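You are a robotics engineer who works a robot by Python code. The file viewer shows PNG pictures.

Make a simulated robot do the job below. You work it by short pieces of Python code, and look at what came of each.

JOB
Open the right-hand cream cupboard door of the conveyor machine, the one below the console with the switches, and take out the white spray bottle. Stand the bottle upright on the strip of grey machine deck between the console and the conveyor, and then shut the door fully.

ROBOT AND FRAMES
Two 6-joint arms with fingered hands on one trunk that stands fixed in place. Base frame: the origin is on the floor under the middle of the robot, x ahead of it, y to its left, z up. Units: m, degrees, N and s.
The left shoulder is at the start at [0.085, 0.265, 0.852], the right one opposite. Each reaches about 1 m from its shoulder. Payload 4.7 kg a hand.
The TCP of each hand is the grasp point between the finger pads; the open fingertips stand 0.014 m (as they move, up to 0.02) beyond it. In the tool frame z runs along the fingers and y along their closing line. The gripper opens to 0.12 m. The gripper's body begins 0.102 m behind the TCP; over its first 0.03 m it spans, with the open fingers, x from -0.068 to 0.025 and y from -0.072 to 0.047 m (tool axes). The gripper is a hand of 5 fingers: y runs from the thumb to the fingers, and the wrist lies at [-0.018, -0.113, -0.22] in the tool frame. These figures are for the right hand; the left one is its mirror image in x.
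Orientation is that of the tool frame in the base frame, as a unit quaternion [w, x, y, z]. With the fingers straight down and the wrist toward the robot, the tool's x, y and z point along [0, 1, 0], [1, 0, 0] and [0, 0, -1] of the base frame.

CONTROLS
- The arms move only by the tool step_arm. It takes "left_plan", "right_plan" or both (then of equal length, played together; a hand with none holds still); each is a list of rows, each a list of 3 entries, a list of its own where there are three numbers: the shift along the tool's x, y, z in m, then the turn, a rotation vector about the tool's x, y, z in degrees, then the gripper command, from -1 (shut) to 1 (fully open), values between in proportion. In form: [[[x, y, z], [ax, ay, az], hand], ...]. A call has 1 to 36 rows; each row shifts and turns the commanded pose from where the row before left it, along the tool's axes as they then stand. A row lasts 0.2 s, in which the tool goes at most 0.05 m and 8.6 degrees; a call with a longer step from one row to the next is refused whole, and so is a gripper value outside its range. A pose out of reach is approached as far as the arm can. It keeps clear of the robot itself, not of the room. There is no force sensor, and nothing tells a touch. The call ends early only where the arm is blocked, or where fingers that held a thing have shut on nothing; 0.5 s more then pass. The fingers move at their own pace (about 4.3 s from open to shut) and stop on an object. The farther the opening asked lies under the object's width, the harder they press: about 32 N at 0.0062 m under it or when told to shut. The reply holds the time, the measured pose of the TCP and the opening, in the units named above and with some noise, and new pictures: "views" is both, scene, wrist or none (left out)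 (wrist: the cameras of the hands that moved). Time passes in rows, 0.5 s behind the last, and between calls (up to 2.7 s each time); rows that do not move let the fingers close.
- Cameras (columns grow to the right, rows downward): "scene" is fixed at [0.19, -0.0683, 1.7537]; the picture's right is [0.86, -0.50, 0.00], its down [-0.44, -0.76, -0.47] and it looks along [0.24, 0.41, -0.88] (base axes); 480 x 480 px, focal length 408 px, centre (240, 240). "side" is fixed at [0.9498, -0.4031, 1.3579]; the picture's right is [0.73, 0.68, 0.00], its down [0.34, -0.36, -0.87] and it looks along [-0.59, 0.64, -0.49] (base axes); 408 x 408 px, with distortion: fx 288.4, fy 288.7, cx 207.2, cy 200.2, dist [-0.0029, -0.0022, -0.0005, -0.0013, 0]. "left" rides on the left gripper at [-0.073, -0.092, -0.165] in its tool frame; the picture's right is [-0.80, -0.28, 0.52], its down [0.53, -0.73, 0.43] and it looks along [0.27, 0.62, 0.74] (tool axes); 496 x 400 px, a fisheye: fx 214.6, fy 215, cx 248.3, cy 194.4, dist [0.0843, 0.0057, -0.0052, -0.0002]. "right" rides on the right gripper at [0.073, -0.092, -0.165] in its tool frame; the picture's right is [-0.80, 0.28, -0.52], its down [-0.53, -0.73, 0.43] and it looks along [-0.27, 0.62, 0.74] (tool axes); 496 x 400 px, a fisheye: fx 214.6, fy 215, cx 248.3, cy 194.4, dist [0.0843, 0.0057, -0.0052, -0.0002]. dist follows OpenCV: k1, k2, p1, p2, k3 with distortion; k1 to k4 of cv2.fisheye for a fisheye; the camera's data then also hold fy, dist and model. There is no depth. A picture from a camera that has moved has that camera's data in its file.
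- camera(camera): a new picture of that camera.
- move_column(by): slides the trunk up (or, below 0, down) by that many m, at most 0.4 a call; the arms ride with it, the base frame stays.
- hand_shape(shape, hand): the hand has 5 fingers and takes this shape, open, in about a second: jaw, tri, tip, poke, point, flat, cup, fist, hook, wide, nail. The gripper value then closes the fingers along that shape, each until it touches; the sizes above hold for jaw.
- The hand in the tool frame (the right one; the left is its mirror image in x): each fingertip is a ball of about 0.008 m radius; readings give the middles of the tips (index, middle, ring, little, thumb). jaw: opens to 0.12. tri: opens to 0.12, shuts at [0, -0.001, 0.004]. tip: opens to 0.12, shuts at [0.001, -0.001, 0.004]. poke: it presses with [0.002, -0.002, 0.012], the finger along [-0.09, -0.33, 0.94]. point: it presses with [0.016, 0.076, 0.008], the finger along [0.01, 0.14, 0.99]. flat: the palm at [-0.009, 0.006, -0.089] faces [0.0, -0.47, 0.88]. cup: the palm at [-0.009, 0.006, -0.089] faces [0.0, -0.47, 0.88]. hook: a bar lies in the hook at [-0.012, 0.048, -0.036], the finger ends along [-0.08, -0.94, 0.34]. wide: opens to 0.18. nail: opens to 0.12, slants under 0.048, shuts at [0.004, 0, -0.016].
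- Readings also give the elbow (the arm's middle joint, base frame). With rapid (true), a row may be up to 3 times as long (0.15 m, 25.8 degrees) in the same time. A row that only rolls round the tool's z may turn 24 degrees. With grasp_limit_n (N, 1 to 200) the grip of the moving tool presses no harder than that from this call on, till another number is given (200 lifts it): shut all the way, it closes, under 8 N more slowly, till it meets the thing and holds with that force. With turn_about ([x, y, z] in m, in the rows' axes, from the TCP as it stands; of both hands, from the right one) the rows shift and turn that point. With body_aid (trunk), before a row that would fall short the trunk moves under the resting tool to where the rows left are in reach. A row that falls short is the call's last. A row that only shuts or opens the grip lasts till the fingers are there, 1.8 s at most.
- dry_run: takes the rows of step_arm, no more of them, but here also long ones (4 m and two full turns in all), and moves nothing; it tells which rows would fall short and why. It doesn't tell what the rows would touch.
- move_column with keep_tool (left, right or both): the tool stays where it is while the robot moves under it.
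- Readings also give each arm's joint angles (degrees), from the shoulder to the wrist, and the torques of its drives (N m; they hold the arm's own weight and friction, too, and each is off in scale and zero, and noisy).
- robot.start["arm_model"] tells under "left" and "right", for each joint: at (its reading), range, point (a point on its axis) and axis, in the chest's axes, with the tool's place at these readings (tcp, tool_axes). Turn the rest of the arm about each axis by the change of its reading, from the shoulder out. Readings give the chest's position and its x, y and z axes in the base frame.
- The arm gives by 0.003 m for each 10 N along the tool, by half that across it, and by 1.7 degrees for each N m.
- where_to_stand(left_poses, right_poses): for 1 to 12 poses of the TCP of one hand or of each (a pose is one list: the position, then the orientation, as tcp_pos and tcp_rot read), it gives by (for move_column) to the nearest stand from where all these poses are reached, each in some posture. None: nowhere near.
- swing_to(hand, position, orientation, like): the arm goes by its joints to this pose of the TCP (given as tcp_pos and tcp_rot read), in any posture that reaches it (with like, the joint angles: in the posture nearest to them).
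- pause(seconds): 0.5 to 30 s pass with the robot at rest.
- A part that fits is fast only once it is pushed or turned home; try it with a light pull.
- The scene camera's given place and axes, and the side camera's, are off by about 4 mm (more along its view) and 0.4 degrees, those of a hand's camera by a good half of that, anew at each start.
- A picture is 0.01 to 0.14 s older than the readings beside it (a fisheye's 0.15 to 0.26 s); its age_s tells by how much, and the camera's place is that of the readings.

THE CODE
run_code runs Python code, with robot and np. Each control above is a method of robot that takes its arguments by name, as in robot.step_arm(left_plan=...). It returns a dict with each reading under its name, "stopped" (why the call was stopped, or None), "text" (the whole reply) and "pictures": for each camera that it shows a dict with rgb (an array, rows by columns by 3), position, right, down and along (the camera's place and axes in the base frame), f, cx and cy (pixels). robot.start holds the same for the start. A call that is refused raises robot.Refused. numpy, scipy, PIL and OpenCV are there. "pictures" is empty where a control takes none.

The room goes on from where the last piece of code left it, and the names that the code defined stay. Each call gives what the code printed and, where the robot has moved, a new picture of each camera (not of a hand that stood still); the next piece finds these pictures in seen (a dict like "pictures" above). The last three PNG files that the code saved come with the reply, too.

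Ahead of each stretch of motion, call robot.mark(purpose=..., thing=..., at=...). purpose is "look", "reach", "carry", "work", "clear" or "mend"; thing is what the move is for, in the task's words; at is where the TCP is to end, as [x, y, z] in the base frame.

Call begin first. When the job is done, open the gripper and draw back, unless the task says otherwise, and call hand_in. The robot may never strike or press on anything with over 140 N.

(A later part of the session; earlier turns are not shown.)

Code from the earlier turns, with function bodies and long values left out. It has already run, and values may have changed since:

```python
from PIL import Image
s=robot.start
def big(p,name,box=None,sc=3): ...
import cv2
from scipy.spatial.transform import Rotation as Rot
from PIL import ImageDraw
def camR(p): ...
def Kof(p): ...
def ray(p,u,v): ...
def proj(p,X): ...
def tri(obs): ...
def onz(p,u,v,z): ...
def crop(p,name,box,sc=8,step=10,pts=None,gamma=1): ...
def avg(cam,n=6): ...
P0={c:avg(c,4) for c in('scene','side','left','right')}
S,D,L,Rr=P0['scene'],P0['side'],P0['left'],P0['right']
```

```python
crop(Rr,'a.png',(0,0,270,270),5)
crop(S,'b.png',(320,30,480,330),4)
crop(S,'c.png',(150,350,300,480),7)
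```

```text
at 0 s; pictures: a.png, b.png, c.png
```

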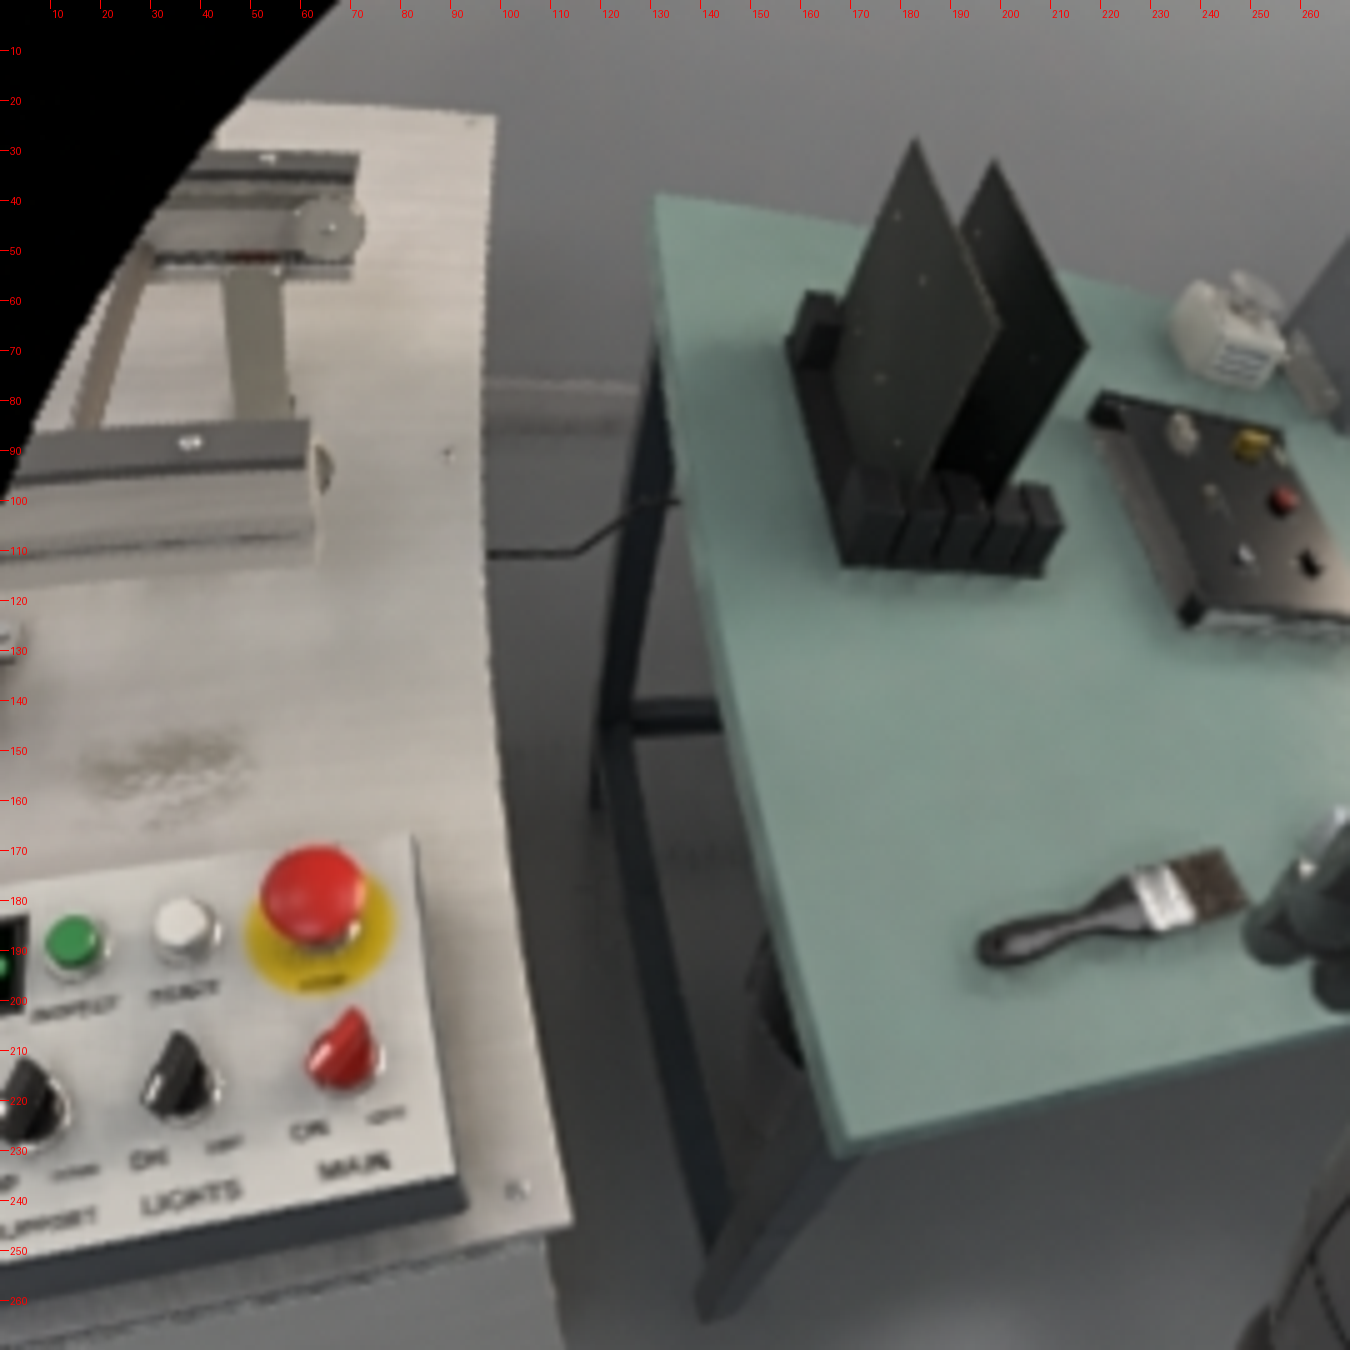

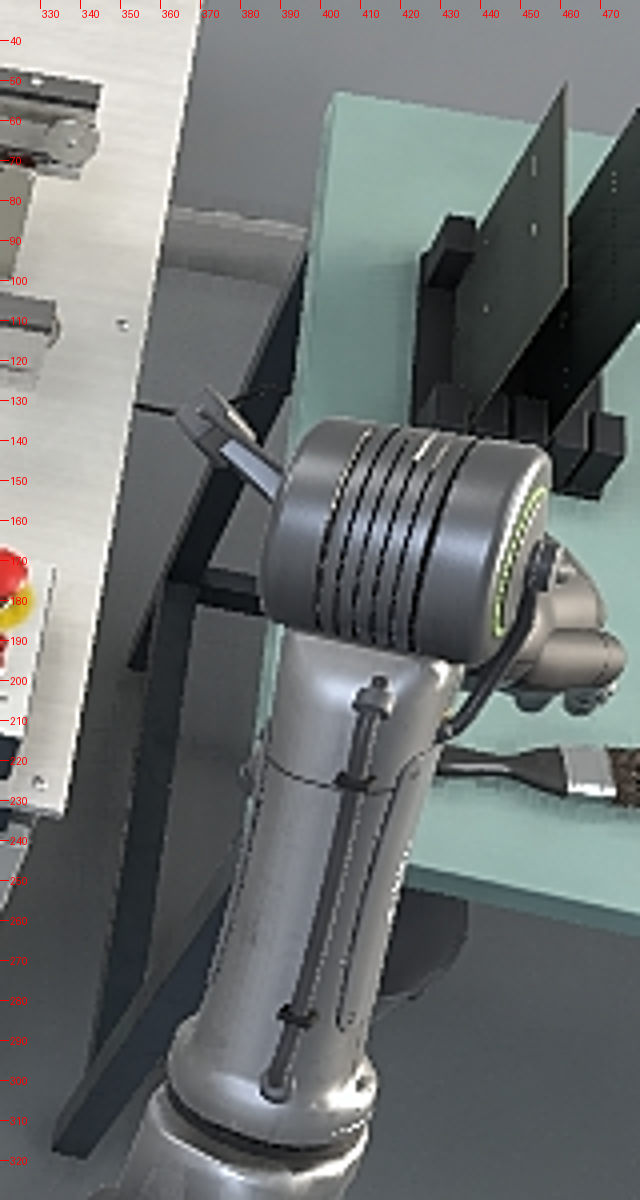

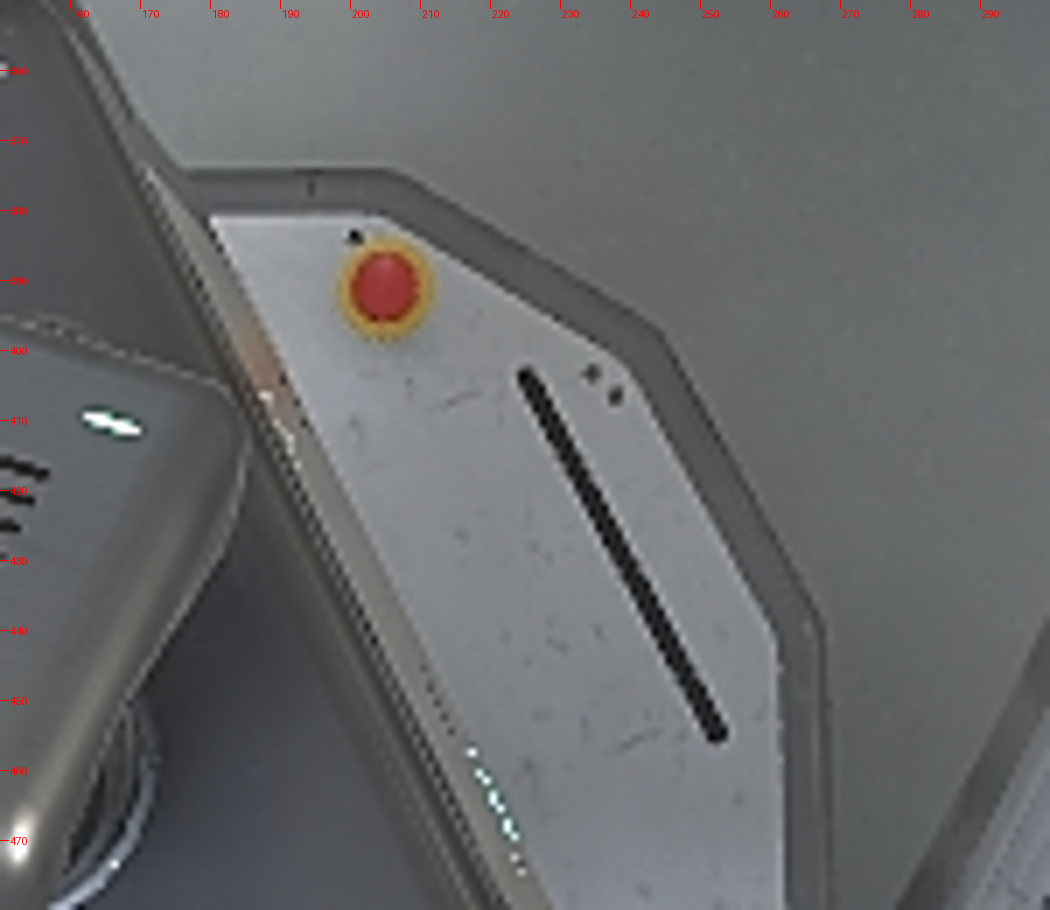

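```python
from scipy.optimize import least_squares
crop(D,'a.png',(40,250,200,400),7)
crop(L,'b.png',(426,230,496,380),7)
crop(Rr,'c.png',(55,355,175,400),9)
OBS={
'Rtf':dict(S=(159,212.8),D=(256.8,206.9),L=(307,340.3)),
'Rbf':dict(S=(166,233.8),D=(254.5,230.6),L=(320.8,333.3)),
'Rtc':dict(S=(154.2,223.2),D=(248.6,207),L=(321.8,347.8)),
'Rbc':dict(S=(162.2,244.5),D=(246.5,230.8),L=(334,338.5)),
'Ltf':dict(S=(123.8,205),D=(252.6,195.2),L=(287.6,383)),
'Lbf':dict(S=(133.8,226.3),D=(250.5,217.8),L=(305.3,369)),
'conFRtop':dict(S=(325.5,214.2),D=(295,237.8),L=(348.5,113.5),R=(91.2,235)),
'conFRbot':dict(S=(321.7,224.8),D=(292.3,251.8),R=(93.5,242)),
'conFLtop':dict(S=(191,185.6),D=(267.8,183.9),L=(298.5,285)),
'conFLbot':dict(S=(193.5,197.2),L=(308.3,287)),
'conBRtop':dict(S=(333.5,171.5),D=(341.7,236.7),R=(82.7,166.7)),
'green':dict(S=(283.5,169),D=(315,210.8),L=(285,159.8),R=(14.5,188.2)),
'estop':dict(S=(319.5,173.2),D=(326.6,223.2),L=(296.6,120.2),R=(62.6,178.6)),
'deckFR':dict(S=(335.8,233.3),D=(291.2,262.8),L=(361,118),R=(114.6,244.5)),
'screw':dict(S=(329.7,225.5),D=(295.4,256.4),L=(353,123.8),R=(103.2,238)),
'doorBR':dict(S=(301.2,306.3),D=(269.3,381),L=(372.8,215),R=(113.7,274.3)),
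'doorTR':dict(S=(326.8,241.5),D=(289.3,276.3),L=(360.7,140)),
'cable':dict(S=(251.3,133.7),D=(339.3,206.6),L=(227.7,210.2)),
'railscrew1':dict(S=(316.3,105.5),D=(381.1,198.7),R=(38,88.4)),
'railscrew2':dict(S=(271.3,97),D=(360.9,181.1)),
'railend':dict(S=(333.7,105.2),D=(393.7,207.3),R=(62,84)),
'screw2':dict(S=(350.5,111),R=(89.8,90.6)),
'tableFL':dict(D=(307,285),R=(169,228)),
'tableBL':dict(S=(403.7,53),R=(131.2,38.5)),
'pcbtip':dict(S=(461.5,50.3),R=(183,27.2)),
'postfoot':dict(S=(266,141),D=(340.5,213.5)),
'gapbot':dict(S=(167.5,273.8),L=(337.5,334.5)),
}
CAMS=dict(S=S,D=D,L=L,R=Rr)
def adj(p,x):
    q=dict(p);Rm=Rot.from_rotvec(x[3:6]).as_matrix()
    for k in('right','down','along'): q[k]=Rm@np.array(p[k])
    q['position']=np.array(p['position'])+x[:3];return q
def bundle(CAMS,OBS):
    cn=list(CAMS);pn=list(OBS)
    X0=np.array([tri([(CAMS[c],*uv) for c,uv in OBS[n].items()])[0] for n in pn])
    def res(x):
        cs={c:adj(CAMS[c],x[6*i:6*i+6]) for i,c in enumerate(cn)}
        X=x[6*len(cn):].reshape(-1,3);r=[]
        for n,Xn in zip(pn,X):
            for c,uv in OBS[n].items(): r+=list((proj(cs[c],Xn)-uv)/0.5)
        for i,c in enumerate(cn):
            k=1 if c in'SD' else .6
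            r+=list(x[6*i:6*i+3]/(0.004*k))+list(x[6*i+3:6*i+6]/np.radians(0.35*k))
        return np.array(r)
    o=least_squares(res,np.r_[np.zeros(6*len(cn)),X0.ravel()],loss='soft_l1',x_scale=0.01)
    cs={c:adj(CAMS[c],o.x[6*i:6*i+6]) for i,c in enumerate(cn)}
    for i,c in enumerate(cn): print(c,o.x[6*i:6*i+3].round(4),np.degrees(o.x[6*i+3:6*i+6]).round(2))
    X=dict(zip(pn,o.x[6*len(cn):].reshape(-1,3)))
    for n in pn: print(n,X[n].round(4),{c:round(float(np.linalg.norm(proj(cs[c],X[n])-uv)),1) for c,uv in OBS[n].items()})
    return cs,X,{c:o.x[6*i:6*i+6] for i,c in enumerate(cn)}
CS,PT,CX=bundle(CAMS,OBS)
```

```text
S [ 0.0008 -0.0001 -0.0037] [-0.36  0.35 -0.33]
D [ 0.0022 -0.0006 -0.    ] [ 0.09  0.01 -0.14]
L [-0.0003  0.0006  0.0002] [-0.   -0.08 -0.05]
R [-0.0008 -0.0003  0.0009] [0.01 0.   0.18]
Rtf [0.3098 0.647  0.6386] {'S': 0.2, 'D': 0.1, 'L': 0.1}
Rbf [0.3095 0.648  0.4968] {'S': 0.1, 'D': 0.1, 'L': 0.1}
Rtc [0.2807 0.62   0.6382] {'S': 0.2, 'D': 0.1, 'L': 0.1}
Rbc [0.2805 0.6174 0.4968] {'S': 0.1, 'D': 0.2, 'L': 0.1}
Ltf [0.2248 0.7326 0.6377] {'S': 0.1, 'D': 0.1, 'L': 0.1}
Lbf [0.2247 0.733  0.497 ] {'S': 0.1, 'D': 0.1, 'L': 0.0}
conFRtop [0.6668 0.2986 0.8256] {'S': 0.2, 'D': 0.3, 'L': 0.0, 'R': 0.3}
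conFRbot [0.6664 0.299  0.7703] {'S': 0.1, 'D': 0.3, 'R': 0.2}
conFLtop [0.4041 0.5611 0.8258] {'S': 0.4, 'D': 0.1, 'L': 0.2}
conFLbot [0.4044 0.561  0.7684] {'S': 0.1, 'L': 0.1}
conBRtop [0.7703 0.4018 0.8251] {'S': 0.4, 'D': 0.1, 'R': 0.2}
green [0.6493 0.4755 0.8336] {'S': 0.2, 'D': 0.4, 'L': 0.3, 'R': 0.2}
estop [0.7171 0.4033 0.8502] {'S': 0.1, 'D': 0.0, 'L': 0.1, 'R': 0.1}
deckFR [0.6867 0.2591 0.7649] {'S': 0.0, 'D': 0.4, 'L': 0.3, 'R': 0.3}
screw [0.6843 0.2866 0.7689] {'S': 0.3, 'D': 0.3, 'L': 0.5, 'R': 0.2}
doorBR [0.6843 0.2723 0.1032] {'S': 0.2, 'D': 0.0, 'L': 0.1, 'R': 0.1}
doorTR [0.6829 0.2745 0.6943] {'S': 0.2, 'D': 0.2, 'L': 0.2}
cable [0.6692 0.6774 0.7722] {'S': 0.2, 'D': 0.1, 'L': 0.2}
railscrew1 [0.8139 0.5705 0.9062] {'S': 0.2, 'D': 0.2, 'R': 0.3}
railscrew2 [0.7225 0.6619 0.9072] {'S': 0.0, 'D': 0.0}
railend [0.8584 0.5464 0.9036] {'S': 0.5, 'D': 0.3, 'R': 0.2}
screw2 [0.9951 0.596  0.7715] {'S': 0.0, 'R': 0.0}
tableFL [0.7732 0.1759 0.7943] {'D': 0.2, 'R': 0.2}
tableBL [1.2973 0.6987 0.799 ] {'S': 0.3, 'R': 0.3}
pcbtip [1.2494 0.4881 0.968 ] {'S': 0.1, 'R': 0.1}
postfoot [0.6925 0.6289 0.7719] {'S': 0.0, 'D': 0.0}
gapbot [0.2653 0.6822 0.1217] {'S': 0.0, 'L': 0.0}
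at 0 s; pictures: a.png, b.png, c.png
```

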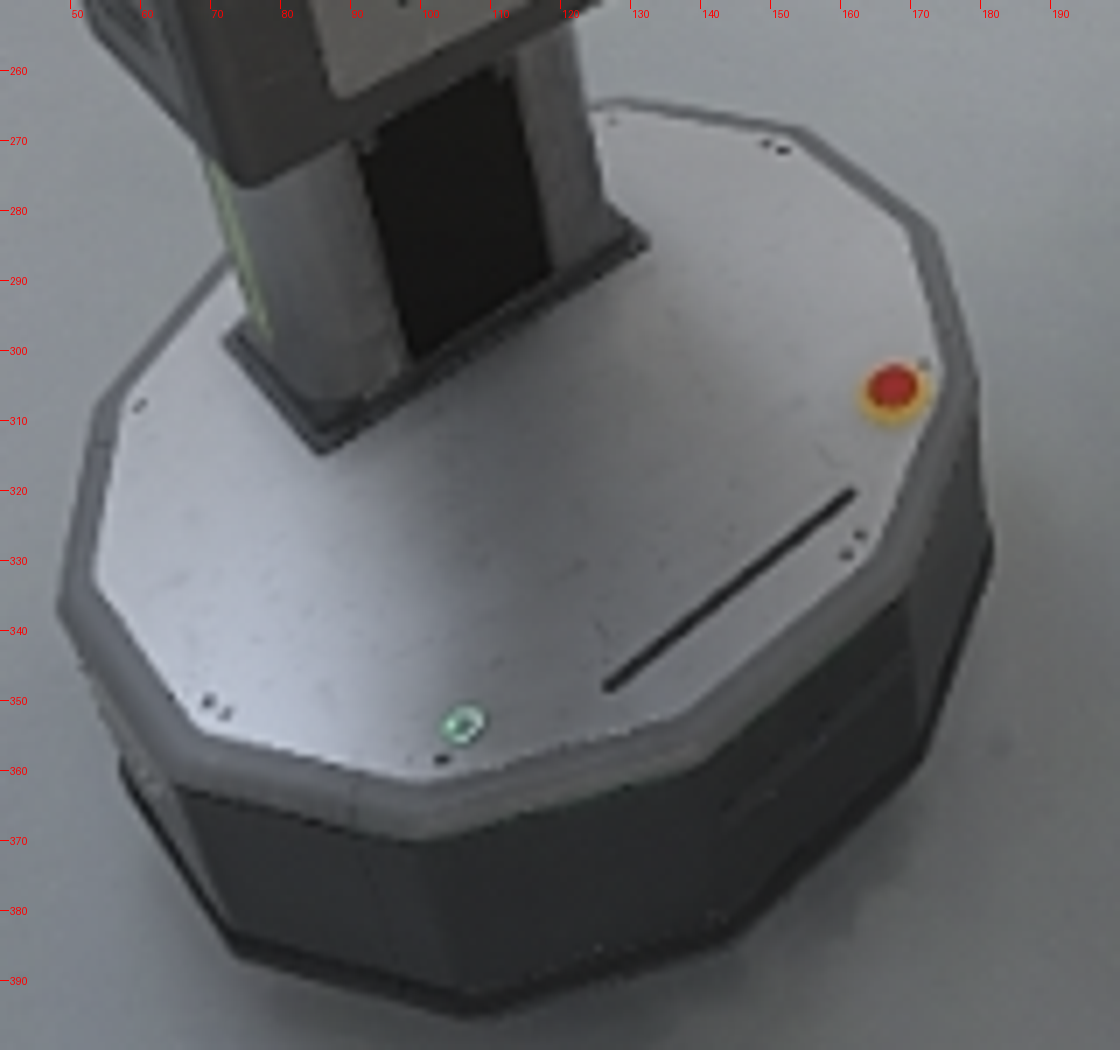

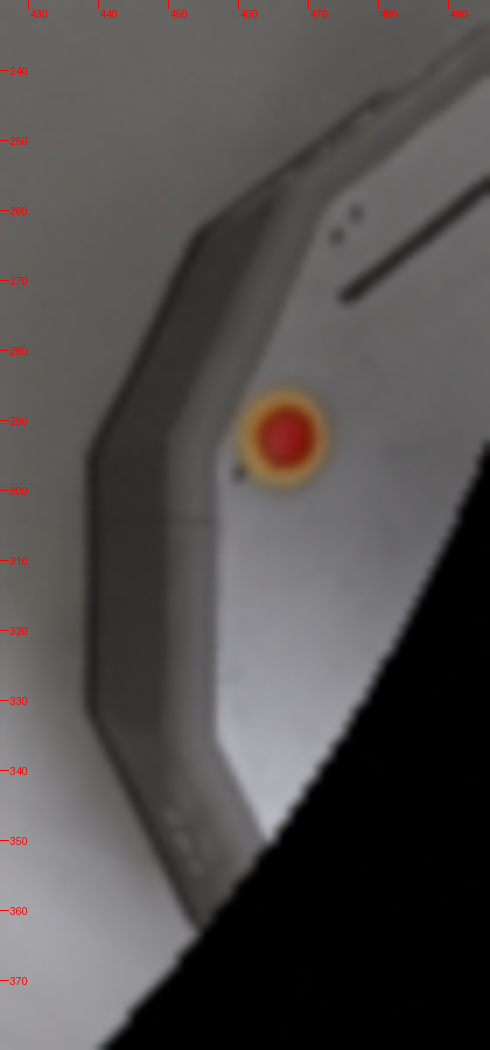

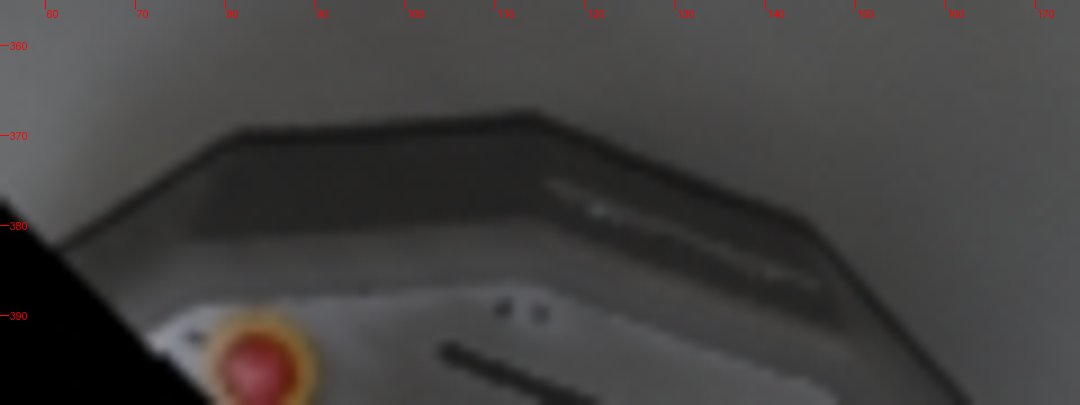

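```python
OBS.update({
'bestop':dict(S=(205,390.9),D=(167.5,305.2),L=(466.8,292.3),R=(82.6,396)),
'slot1':dict(S=(225,403.4),D=(161.7,320.2),L=(475,272.5),R=(103.8,393.8)),
'slot2':dict(S=(252.5,455),D=(126.6,348.3)),
'dot1':dict(S=(234.5,403.2),D=(162.8,326.5),L=(474.1,263.7),R=(109.9,389)),
})
CS,PT,CX=bundle(CAMS,OBS)
S1,D1,L1,R1=[CS[c] for c in 'SDLR']
U=np.array([1,-1,0])/2**.5;N=np.array([1,1,0])/2**.5;Z=np.array([0,0,1.])
MB=np.array([U,N,Z]).T
def m2b(x): return MB@np.array(x,float)
def b2m(x): return MB.T@np.array(x,float)
print()
for n in PT: print(n,b2m(PT[n]).round(4))
zt=PT['dot1'][2]
for uv in [(176,374),(206,374),(244.5,396.5),(267.5,438)]:
    for z in(zt,zt-.03): X=onz(S1,*uv,z);print('S',X.round(3),b2m(X).round(3))
for uv in [(128,264),(154,268),(173.5,282),(179.5,304),(170,335),(141,359),(101,370),(64,362),(48,337)]:
    X=onz(D1,*uv,zt-.03);print('D',X.round(3),b2m(X).round(3))
print(tri([(D1,182,328),(L1,438.5,295),(R1,80,369.3)]))
print(tri([(D1,172,359),(L1,454,263),(R1,113.5,367.3)]))
print(tri([(D1,145,385),(R1,143.5,379.3)]))
```

```text
S [ 0.0009 -0.0003 -0.0042] [-0.32  0.37 -0.35]
D [ 0.0023 -0.0008 -0.0003] [ 0.1   0.03 -0.14]
L [-0.0002  0.0006  0.0003] [-0.   -0.07 -0.07]
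R [-0.0009 -0.0002  0.0009] [-0.02 -0.03  0.22]
Rtf [0.3098 0.6471 0.6389] {'S': 0.2, 'D': 0.1, 'L': 0.1}
Rbf [0.3094 0.6482 0.4971] {'S': 0.1, 'D': 0.1, 'L': 0.1}
Rtc [0.2807 0.6201 0.6385] {'S': 0.2, 'D': 0.2, 'L': 0.1}
Rbc [0.2805 0.6176 0.497 ] {'S': 0.1, 'D': 0.1, 'L': 0.1}
Ltf [0.2249 0.7326 0.6381] {'S': 0.1, 'D': 0.1, 'L': 0.1}
Lbf [0.2247 0.7331 0.4974] {'S': 0.1, 'D': 0.1, 'L': 0.1}
conFRtop [0.6668 0.2986 0.8256] {'S': 0.2, 'D': 0.3, 'L': 0.0, 'R': 0.3}
conFRbot [0.6664 0.2989 0.7703] {'S': 0.1, 'D': 0.3, 'R': 0.1}
conFLtop [0.4041 0.5612 0.8259] {'S': 0.3, 'D': 0.1, 'L': 0.2}
conFLbot [0.4044 0.561  0.7686] {'S': 0.1, 'L': 0.1}
conBRtop [0.7703 0.4018 0.8251] {'S': 0.4, 'D': 0.1, 'R': 0.2}
green [0.6492 0.4754 0.8336] {'S': 0.2, 'D': 0.4, 'L': 0.3, 'R': 0.2}
estop [0.7171 0.4032 0.8502] {'S': 0.0, 'D': 0.0, 'L': 0.1, 'R': 0.0}
deckFR [0.6867 0.259  0.7648] {'S': 0.1, 'D': 0.4, 'L': 0.3, 'R': 0.2}
screw [0.6843 0.2866 0.7689] {'S': 0.2, 'D': 0.3, 'L': 0.5, 'R': 0.2}
doorBR [0.6842 0.2723 0.1035] {'S': 0.2, 'D': 0.0, 'L': 0.2, 'R': 0.1}
doorTR [0.6828 0.2746 0.6943] {'S': 0.2, 'D': 0.1, 'L': 0.2}
cable [0.6692 0.6774 0.7723] {'S': 0.2, 'D': 0.1, 'L': 0.2}
railscrew1 [0.8138 0.5705 0.9061] {'S': 0.2, 'D': 0.3, 'R': 0.3}
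railscrew2 [0.7225 0.6618 0.9072] {'S': 0.0, 'D': 0.0}
railend [0.8583 0.5465 0.9035] {'S': 0.5, 'D': 0.3, 'R': 0.2}
screw2 [0.9942 0.5953 0.7724] {'S': 0.0, 'R': 0.0}
tableFL [0.7732 0.1758 0.7944] {'D': 0.3, 'R': 0.2}
tableBL [1.2957 0.6977 0.8001] {'S': 0.2, 'R': 0.3}
pcbtip [1.2481 0.4875 0.9687] {'S': 0.2, 'R': 0.2}
postfoot [0.6925 0.6289 0.7719] {'S': 0.0, 'D': 0.0}
gapbot [0.2652 0.6821 0.1234] {'S': 0.0, 'L': 0.0}
bestop [0.1792 0.1582 0.2618] {'S': 0.2, 'D': 0.1, 'L': 0.1, 'R': 0.3}
slot1 [0.2192 0.0888 0.2548] {'S': 0.1, 'D': 0.2, 'L': 0.1, 'R': 0.1}
slot2 [ 0.2189 -0.093   0.254 ] {'S': 0.1, 'D': 0.1}
dot1 [0.2473 0.0729 0.2533] {'S': 0.1, 'D': 0.0, 'L': 0.1, 'R': 0.3}

Rtf [-0.2385  0.6766  0.6389]
Rbf [-0.2395  0.6771  0.4971]
Rtc [-0.24    0.637   0.6385]
Rbc [-0.2383  0.635   0.497 ]
Ltf [-0.3591  0.6771  0.6381]
Lbf [-0.3595  0.6773  0.4974]
conFRtop [0.2604 0.6826 0.8256]
conFRbot [0.2599 0.6826 0.7703]
conFLtop [-0.1111  0.6826  0.8259]
conFLbot [-0.1108  0.6826  0.7686]
conBRtop [0.2605 0.8288 0.8251]
green [0.1229 0.7953 0.8336]
estop [0.2219 0.7922 0.8502]
deckFR [0.3024 0.6687 0.7648]
screw [0.2812 0.6865 0.7689]
doorBR [0.2912 0.6764 0.1035]
doorTR [0.2886 0.6769 0.6943]
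cable [-0.0058  0.9521  0.7723]
railscrew1 [0.172  0.9789 0.9061]
railscrew2 [0.0429 0.9789 0.9072]
railend [0.2205 0.9933 0.9035]
screw2 [0.2821 1.124  0.7724]
tableFL [0.4224 0.6711 0.7944]
tableBL [0.4228 1.4096 0.8001]
pcbtip [0.5378 1.2273 0.9687]
postfoot [0.045  0.9344 0.7719]
gapbot [-0.2948  0.6698  0.1234]
bestop [0.0148 0.2386 0.2618]
slot1 [0.0922 0.2178 0.2548]
slot2 [0.2205 0.0891 0.254 ]
dot1 [0.1233 0.2264 0.2533]
S [0.118 0.261 0.253] [-0.101  0.268  0.253]
S [0.116 0.267 0.223] [-0.107  0.271  0.223]
S [0.209 0.207 0.253] [0.002 0.294 0.253]
S [0.21  0.212 0.223] [-0.002  0.298  0.223]
S [0.288 0.074 0.253] [0.152 0.256 0.253]
S [0.29  0.076 0.223] [0.151 0.259 0.223]
S [ 0.287 -0.076  0.253] [0.257 0.15  0.253]
S [ 0.289 -0.076  0.223] [0.258 0.151 0.223]
D [-0.239  0.215  0.223] [-0.32  -0.017  0.223]
D [-0.103  0.295  0.223] [-0.282  0.136  0.223]
D [0.059 0.299 0.223] [-0.17   0.253  0.223]
D [0.19  0.222 0.223] [-0.023  0.291  0.223]
D [0.284 0.08  0.223] [0.145 0.257 0.223]
D [ 0.281 -0.071  0.223] [0.249 0.148 0.223]
D [ 0.203 -0.204  0.223] [ 0.288 -0.001  0.223]
D [ 0.065 -0.289  0.223] [ 0.25  -0.158  0.223]
D [-0.097 -0.287  0.223] [ 0.135 -0.271  0.223]
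(array([0.2104, 0.2111, 0.0718]), [0.0009, 0.0015, 0.0022])
(array([0.2877, 0.0737, 0.0612]), [0.0022, 0.0024, 0.0021])
(array([ 0.2853, -0.0791,  0.051 ]), [0.0019, 0.0019])
at 0 s; pictures: none, as the robot has not moved
```

```python
AM=robot.start['arm_model']
CH0=np.array(s['chest position']);CHR=np.array(s['chest axes']).T
def rotm(a,t):
    K=np.array([[0,-a[2],a[1]],[a[2],0,-a[0]],[-a[1],a[0],0]]);return np.eye(3)+np.sin(t)*K+(1-np.cos(t))*K@K
JI=[0,1,3,4,5,6]
ARM={}
for h in('left','right'):
    m=AM[h];ax=np.array(m['axis'])[JI];ax/=np.linalg.norm(ax,axis=1)[:,None]
    ARM[h]=dict(at=np.array(m['at'])[JI],rng=np.array(m['range'])[JI],pt=np.array(m['point'])[JI],ax=ax,tcp=np.array(m['tcp']),R=Rot.from_matrix(np.array(m['tool_axes']).T).as_matrix())
def fk(h,q,dz=0):
    a=ARM[h];R=CHR.copy();t=CH0+np.array([0,0,dz]);P=[];A=[]
    for i in range(6):
        P.append(R@a['pt'][i]+t);A.append(R@a['ax'][i])
        Ri=rotm(a['ax'][i],np.radians(q[i]-a['at'][i]))
        t=t+R@(a['pt'][i]-Ri@a['pt'][i]);R=R@Ri
    return R@a['tcp']+t,R@a['R'],np.array(P),np.array(A)
def logR(R):
    c=np.clip((np.trace(R)-1)/2,-1,1);t=np.arccos(c);v=np.array([R[2,1]-R[1,2],R[0,2]-R[2,0],R[1,0]-R[0,1]])
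    if t<1e-6: return v/2
    if t>3.1: return Rot.from_matrix(R).as_rotvec()
    return v*t/(2*np.sin(t))
def ik(h,p,R,q0,dz=0,it=60):
    a=ARM[h];q=np.array(q0,float)
    for _ in range(it):
        t,Rt,P,A=fk(h,q,dz);e=np.r_[p-t,0.3*logR(R@Rt.T)]
        if np.linalg.norm(e)<2e-4: return q,True
        J=np.vstack([np.cross(A,t-P).T,0.3*A.T])
        d=np.degrees(J.T@np.linalg.solve(J@J.T+1e-4*np.eye(6),e));m=np.abs(d).max()
        if m>25:d*=25/m
        q=np.clip(q+d,a['rng'][:,0],a['rng'][:,1])
    return q,False
rng=np.random.default_rng(0)
def ikall(h,p,R,dz=0,n=20):
    a=ARM[h];out=[]
    for _ in range(n):
        q,ok=ik(h,p,R,rng.uniform(a['rng'][:,0],a['rng'][:,1]),dz,40)
        if ok and not any(np.abs(q-o).max()<3 for o in out): out.append(q)
    return out
def q2R(q): return Rot.from_quat([q[1],q[2],q[3],q[0]]).as_matrix()
def R2q(R): x=Rot.from_matrix(R).as_quat();return [x[3],x[0],x[1],x[2]]
np.set_printoptions(suppress=True,linewidth=170,precision=4)
for h in ARM:
    t,R,P,A=fk(h,ARM[h]['at']);print(h,t,'\n',P,'\n tool frame pts',(R.T@(P-t).T).T[-2:],R.T@A[-1])
    t,R,P,A=fk(h,[0,0,0,0,0,0]);print('zero',t,'\n',R,'\n',P,'\n',A)
def overlay(p,pts,name,sc=3):
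    im=Image.fromarray(np.array(p['rgb']).astype(np.uint8));im=im.resize((int(im.width*sc),int(im.height*sc)),Image.BICUBIC);dr=ImageDraw.Draw(im)
    for X,r in pts:
        d=(X-p['position'])@p['along']
        if d<=0.02: continue
        u,v=proj(p,X)*sc;rr=max(2,r*p['f']/d*sc);dr.ellipse([u-rr,v-rr,u+rr,v+rr],outline=(255,0,255))
    im.save(name)
pts=[]
for h in ARM:
    t,R,P,A=fk(h,ARM[h]['at']);pts+=[(x,0.05) for x in P]+[(x,0) for x in P]
    t=np.array(s[h+'_tcp_pos']);R=q2R(s[h+'_tcp_rot'])
    pts+=[(t+R@np.array(f),0.008) for f in s[h+'_fingertips']]
overlay(S1,pts,'a.png',2.5);overlay(D1,pts,'b.png')
```

```text
left [0.4162 0.5287 1.0242] 
 [[0.0705 0.1918 0.8465]
 [0.0858 0.2657 0.8524]
 [0.0623 0.6472 1.0453]
 [0.1402 0.6334 1.1207]
 [0.3022 0.546  1.2442]
 [0.3354 0.5461 1.2004]] 
 tool frame pts [[ 0.0179 -0.1134 -0.2203]
 [ 0.0179 -0.0804 -0.1764]] [ 0.     -0.6018 -0.7986]
zero [ 0.0285  0.2496 -0.1506] 
 [[-0.0004  0.7986 -0.6019]
 [ 1.      0.0004 -0.0002]
 [ 0.0001 -0.6019 -0.7986]] 
 [[0.0705 0.1918 0.8465]
 [0.0704 0.2675 0.8466]
 [0.1028 0.2675 0.4196]
 [0.0705 0.2674 0.3153]
 [0.0704 0.2675 0.0936]
 [0.0704 0.2675 0.0386]] 
 [[ 0.0004 -0.9553 -0.2956]
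 [ 1.      0.0004 -0.    ]
 [ 0.0005 -1.     -0.0001]
 [ 0.0001 -0.0001  1.    ]
 [ 0.0004 -1.     -0.0001]
 [ 0.0001 -0.0001  1.    ]]
right [0.6818 0.1212 1.0947] 
 [[ 0.0707 -0.1907  0.8466]
 [ 0.0896 -0.2562  0.8792]
 [ 0.4172 -0.0618  1.0747]
 [ 0.4851 -0.0083  1.1417]
 [ 0.5678  0.1028  1.3146]
 [ 0.6011  0.1029  1.2708]] 
 tool frame pts [[-0.0179 -0.1135 -0.2202]
 [-0.0179 -0.0803 -0.1763]] [0.0001 0.6019 0.7986]
zero [ 0.0289 -0.2485 -0.1506] 
 [[-0.0004  0.7988 -0.6017]
 [ 1.      0.0002 -0.0004]
 [-0.0002 -0.6017 -0.7988]] 
 [[ 0.0707 -0.1907  0.8466]
 [ 0.0707 -0.2663  0.8466]
 [ 0.1031 -0.2663  0.4197]
 [ 0.0707 -0.2663  0.3153]
 [ 0.0708 -0.2663  0.0936]
 [ 0.0708 -0.2664  0.0386]] 
 [[ 0.0003 -0.9553  0.2956]
 [-1.     -0.0003 -0.0001]
 [ 0.0004 -1.      0.0002]
 [ 0.0002 -0.0002 -1.    ]
 [ 0.0004 -1.      0.0001]
 [ 0.0002 -0.0001 -1.    ]]
at 0 s; pictures: a.png, b.png
```

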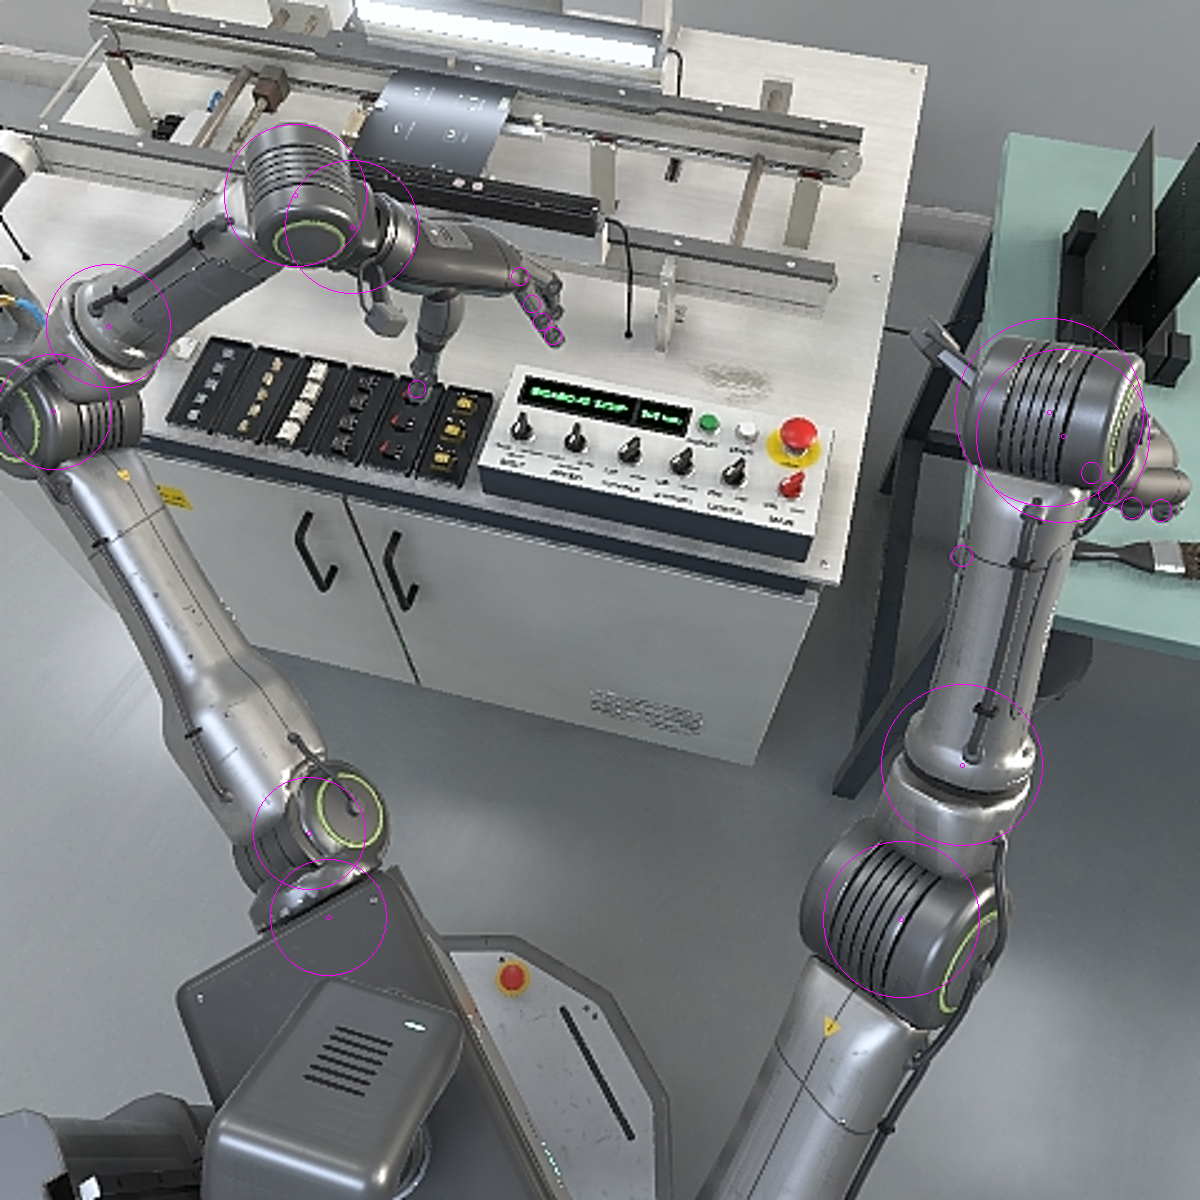

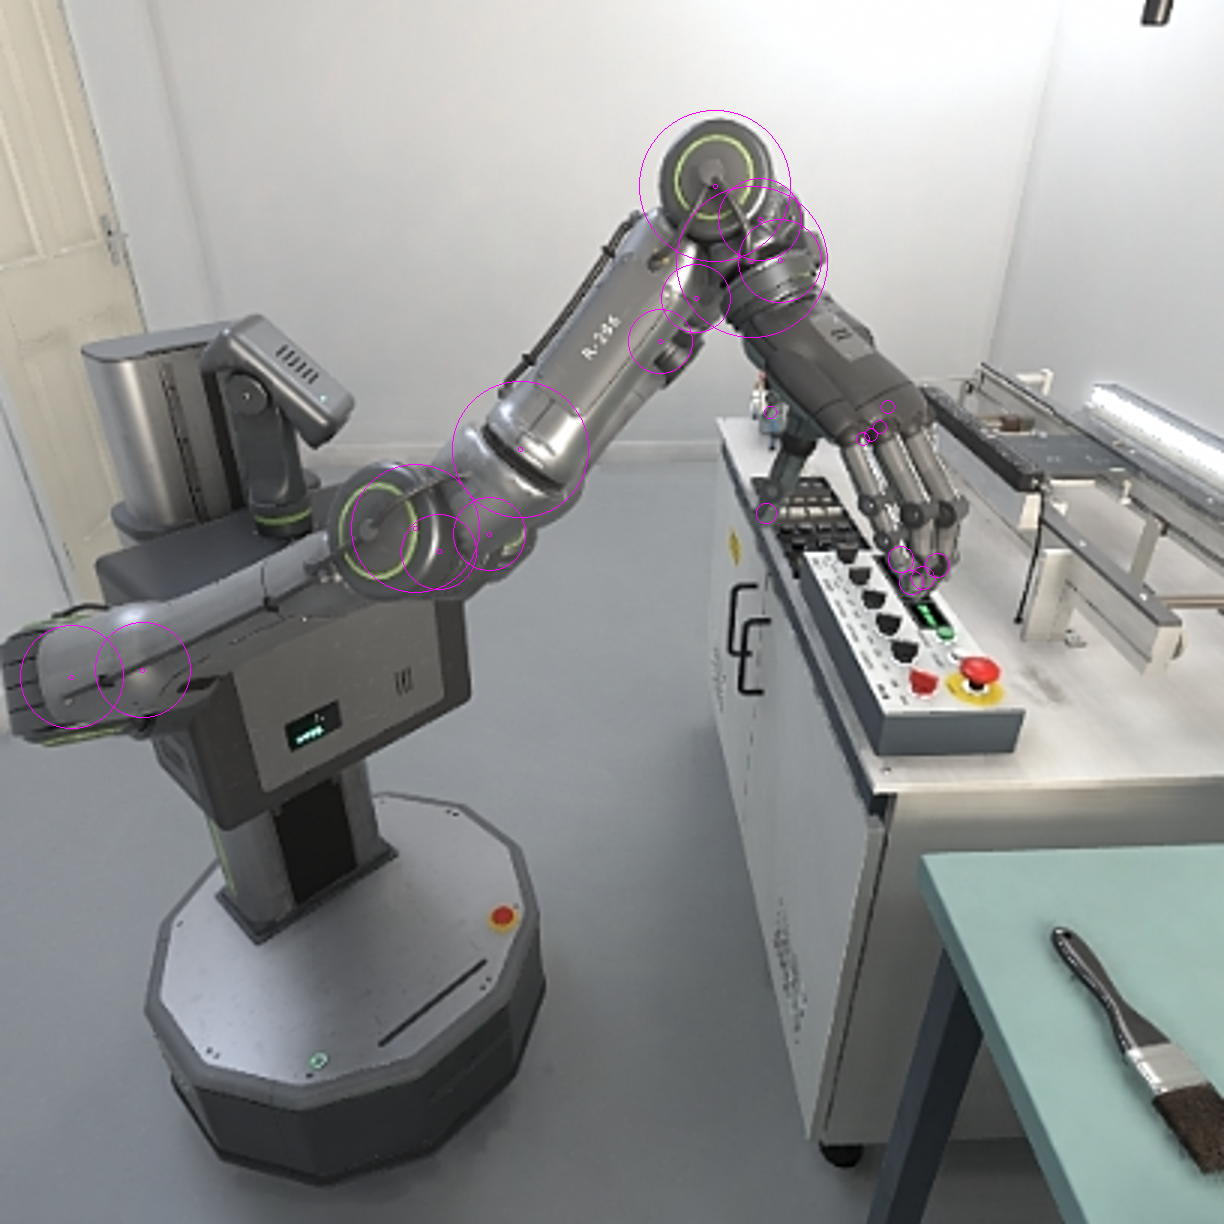

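```python
def onplane(p,u,v,nrm,d0):
    o,d=ray(p,u,v);nrm=np.array(nrm,float);return o+d*(d0-o@nrm)/(d@nrm)
for x in(0.11,0.12,0.13,0.14):
    print(x,[onplane(D1,*uv,[1,0,0],x).round(3) for uv in[(77,276),(156.5,233),(76,226)]],onplane(S1,158,347,[1,0,0],x).round(3))
print([onz(S1,*uv,0.905).round(3) for uv in[(156,347),(72,397)]])
print([onz(D1,*uv,0.255).round(3) for uv in[(86,315),(133,285),(71.5,299)]])
print('deck left', [b2m(onz(D1,*uv,0.77)).round(3) for uv in[(238.5,139.5)]])
print('trays',[b2m(onz(S1,*uv,0.78)).round(3) for uv in[(66,168),(85,134),(197,157),(184,195)]])
print('black bar',b2m(tri([(S1,237.5,94.5),(D1,339,163.5)])[0]),b2m(tri([(S1,239.7,79.5),(D1,347.5,157.5)])[0]))
print('post top',b2m(tri([(S1,267,111),(D1,348.5,184)])[0]))
print('rail bottom',b2m(tri([(S1,328.5,127.5),(D1,380.5,224.5),(R1,63.5,112.5)])[0]))
# hand spheres (right hand tool frame), g = opening
def hand_sph(h,g=0.12):
    w=np.array([-0.018,-0.113,-0.22]);a=np.array([0,0.602,0.799]);o=[]
    o+=[(w+a*0.055,0.034),(w+a*0.08,0.033)]
    for d,r in((0.11,0.024),(0.135,0.022),(0.16,0.02),(0.18,0.017)):
        for dx in(-0.028,0,0.024): o.append((w+a*d+[dx,0,0]+np.array([0,.8,-.6])*0.005,r))
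    k=g/0.12
    for x,zt in((0.007,0.004),(-0.013,0.005),(-0.033,0),(-0.051,-0.02)):
        kn=np.array([x,0.0,-0.08+min(zt,0)*0.5]);pip=np.array([x,0.034+0.014*k,-0.042-0.02*k+min(zt,0)*.6]);tip=np.array([x,0.008+g/2,zt]);dip=(pip+tip)/2+[0,0.006,0]
        o+=[((kn+pip)/2,0.012),(pip,0.012),((pip+dip)/2,0.011),(dip,0.011),((tip+dip)/2,0.01),(tip,0.009)]
    tb=np.array([0.003,-0.055,-0.11]);tt=np.array([0,-0.009-g/2,0.003])
    for f,r in((0,0.02),(.2,0.02),(.4,0.018),(.55,0.014),(.7,0.012),(.85,0.011),(1,0.009)): o.append((tb+(tt-tb)*f+[0,-0.008*np.sin(np.pi*f),0],r))
    o+=[(np.array([0.075,-0.097,-0.171]),0.02),(np.array([0.04,-0.09,-0.18]),0.014)]
    C=np.array([c for c,r in o]);r=np.array([r for c,r in o])
    if h=='left':C[:,0]*=-1
    return C,r
def arm_sph(P,A):
    o=[]
    for sgn in(-1,1): o+=[(P[1]+sgn*0.025*A[1],0.052),(P[2]+sgn*0.02*A[2],0.05),(P[4]+sgn*0.012*A[4],0.042)]
    for f in np.linspace(0.15,0.88,9): o.append((P[1]+(P[2]-P[1])*f,0.055-0.015*f))
    o+=[((P[2]+P[3])/2,0.045)]
    for f in np.linspace(0,0.85,7): o.append((P[3]+(P[4]-P[3])*f,0.046-0.01*f))
    return np.array([c for c,r in o]),np.array([r for c,r in o])
pts=[]
for h in ARM:
    t,R,P,A=fk(h,ARM[h]['at']);pts+=list(zip(*arm_sph(P,A)))
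    t=np.array(s[h+'_tcp_pos']);R=q2R(s[h+'_tcp_rot']);C,r=hand_sph(h)
    pts+=list(zip(C@R.T+t,r))
overlay(S1,pts,'a.png',3);overlay(D1,pts,'b.png',3.5)
```

```text
0.11 [array([ 0.11 , -0.164,  0.63 ]), array([0.11 , 0.187, 0.628]), array([ 0.11 , -0.123,  0.821])] [0.11  0.346 0.365]
0.12 [array([ 0.12 , -0.166,  0.639]), array([0.12 , 0.18 , 0.637]), array([ 0.12 , -0.126,  0.827])] [0.12  0.295 0.536]
0.13 [array([ 0.13 , -0.169,  0.647]), array([0.13 , 0.173, 0.645]), array([ 0.13 , -0.13 ,  0.834])] [0.13  0.243 0.707]
0.14 [array([ 0.14 , -0.172,  0.656]), array([0.14 , 0.166, 0.654]), array([ 0.14 , -0.133,  0.84 ])] [0.14  0.192 0.878]
[array([0.138, 0.186, 0.905]), array([-0.044,  0.182,  0.905])]
[array([-0.055, -0.127,  0.255]), array([-0.053,  0.125,  0.255]), array([-0.194, -0.13 ,  0.255])]
deck left [array([-0.887,  0.666,  0.77 ])]
trays [array([-0.504,  0.68 ,  0.78 ]), array([-0.505,  0.816,  0.78 ]), array([-0.141,  0.816,  0.78 ]), array([-0.136,  0.676,  0.78 ])]
black bar [-0.0435  0.9291  0.9409] [-0.0451  0.9583  0.965 ]
post top [0.0409 0.9365 0.8949]
rail bottom [0.221  0.97   0.8403]
at 0 s; pictures: a.png, b.png
```

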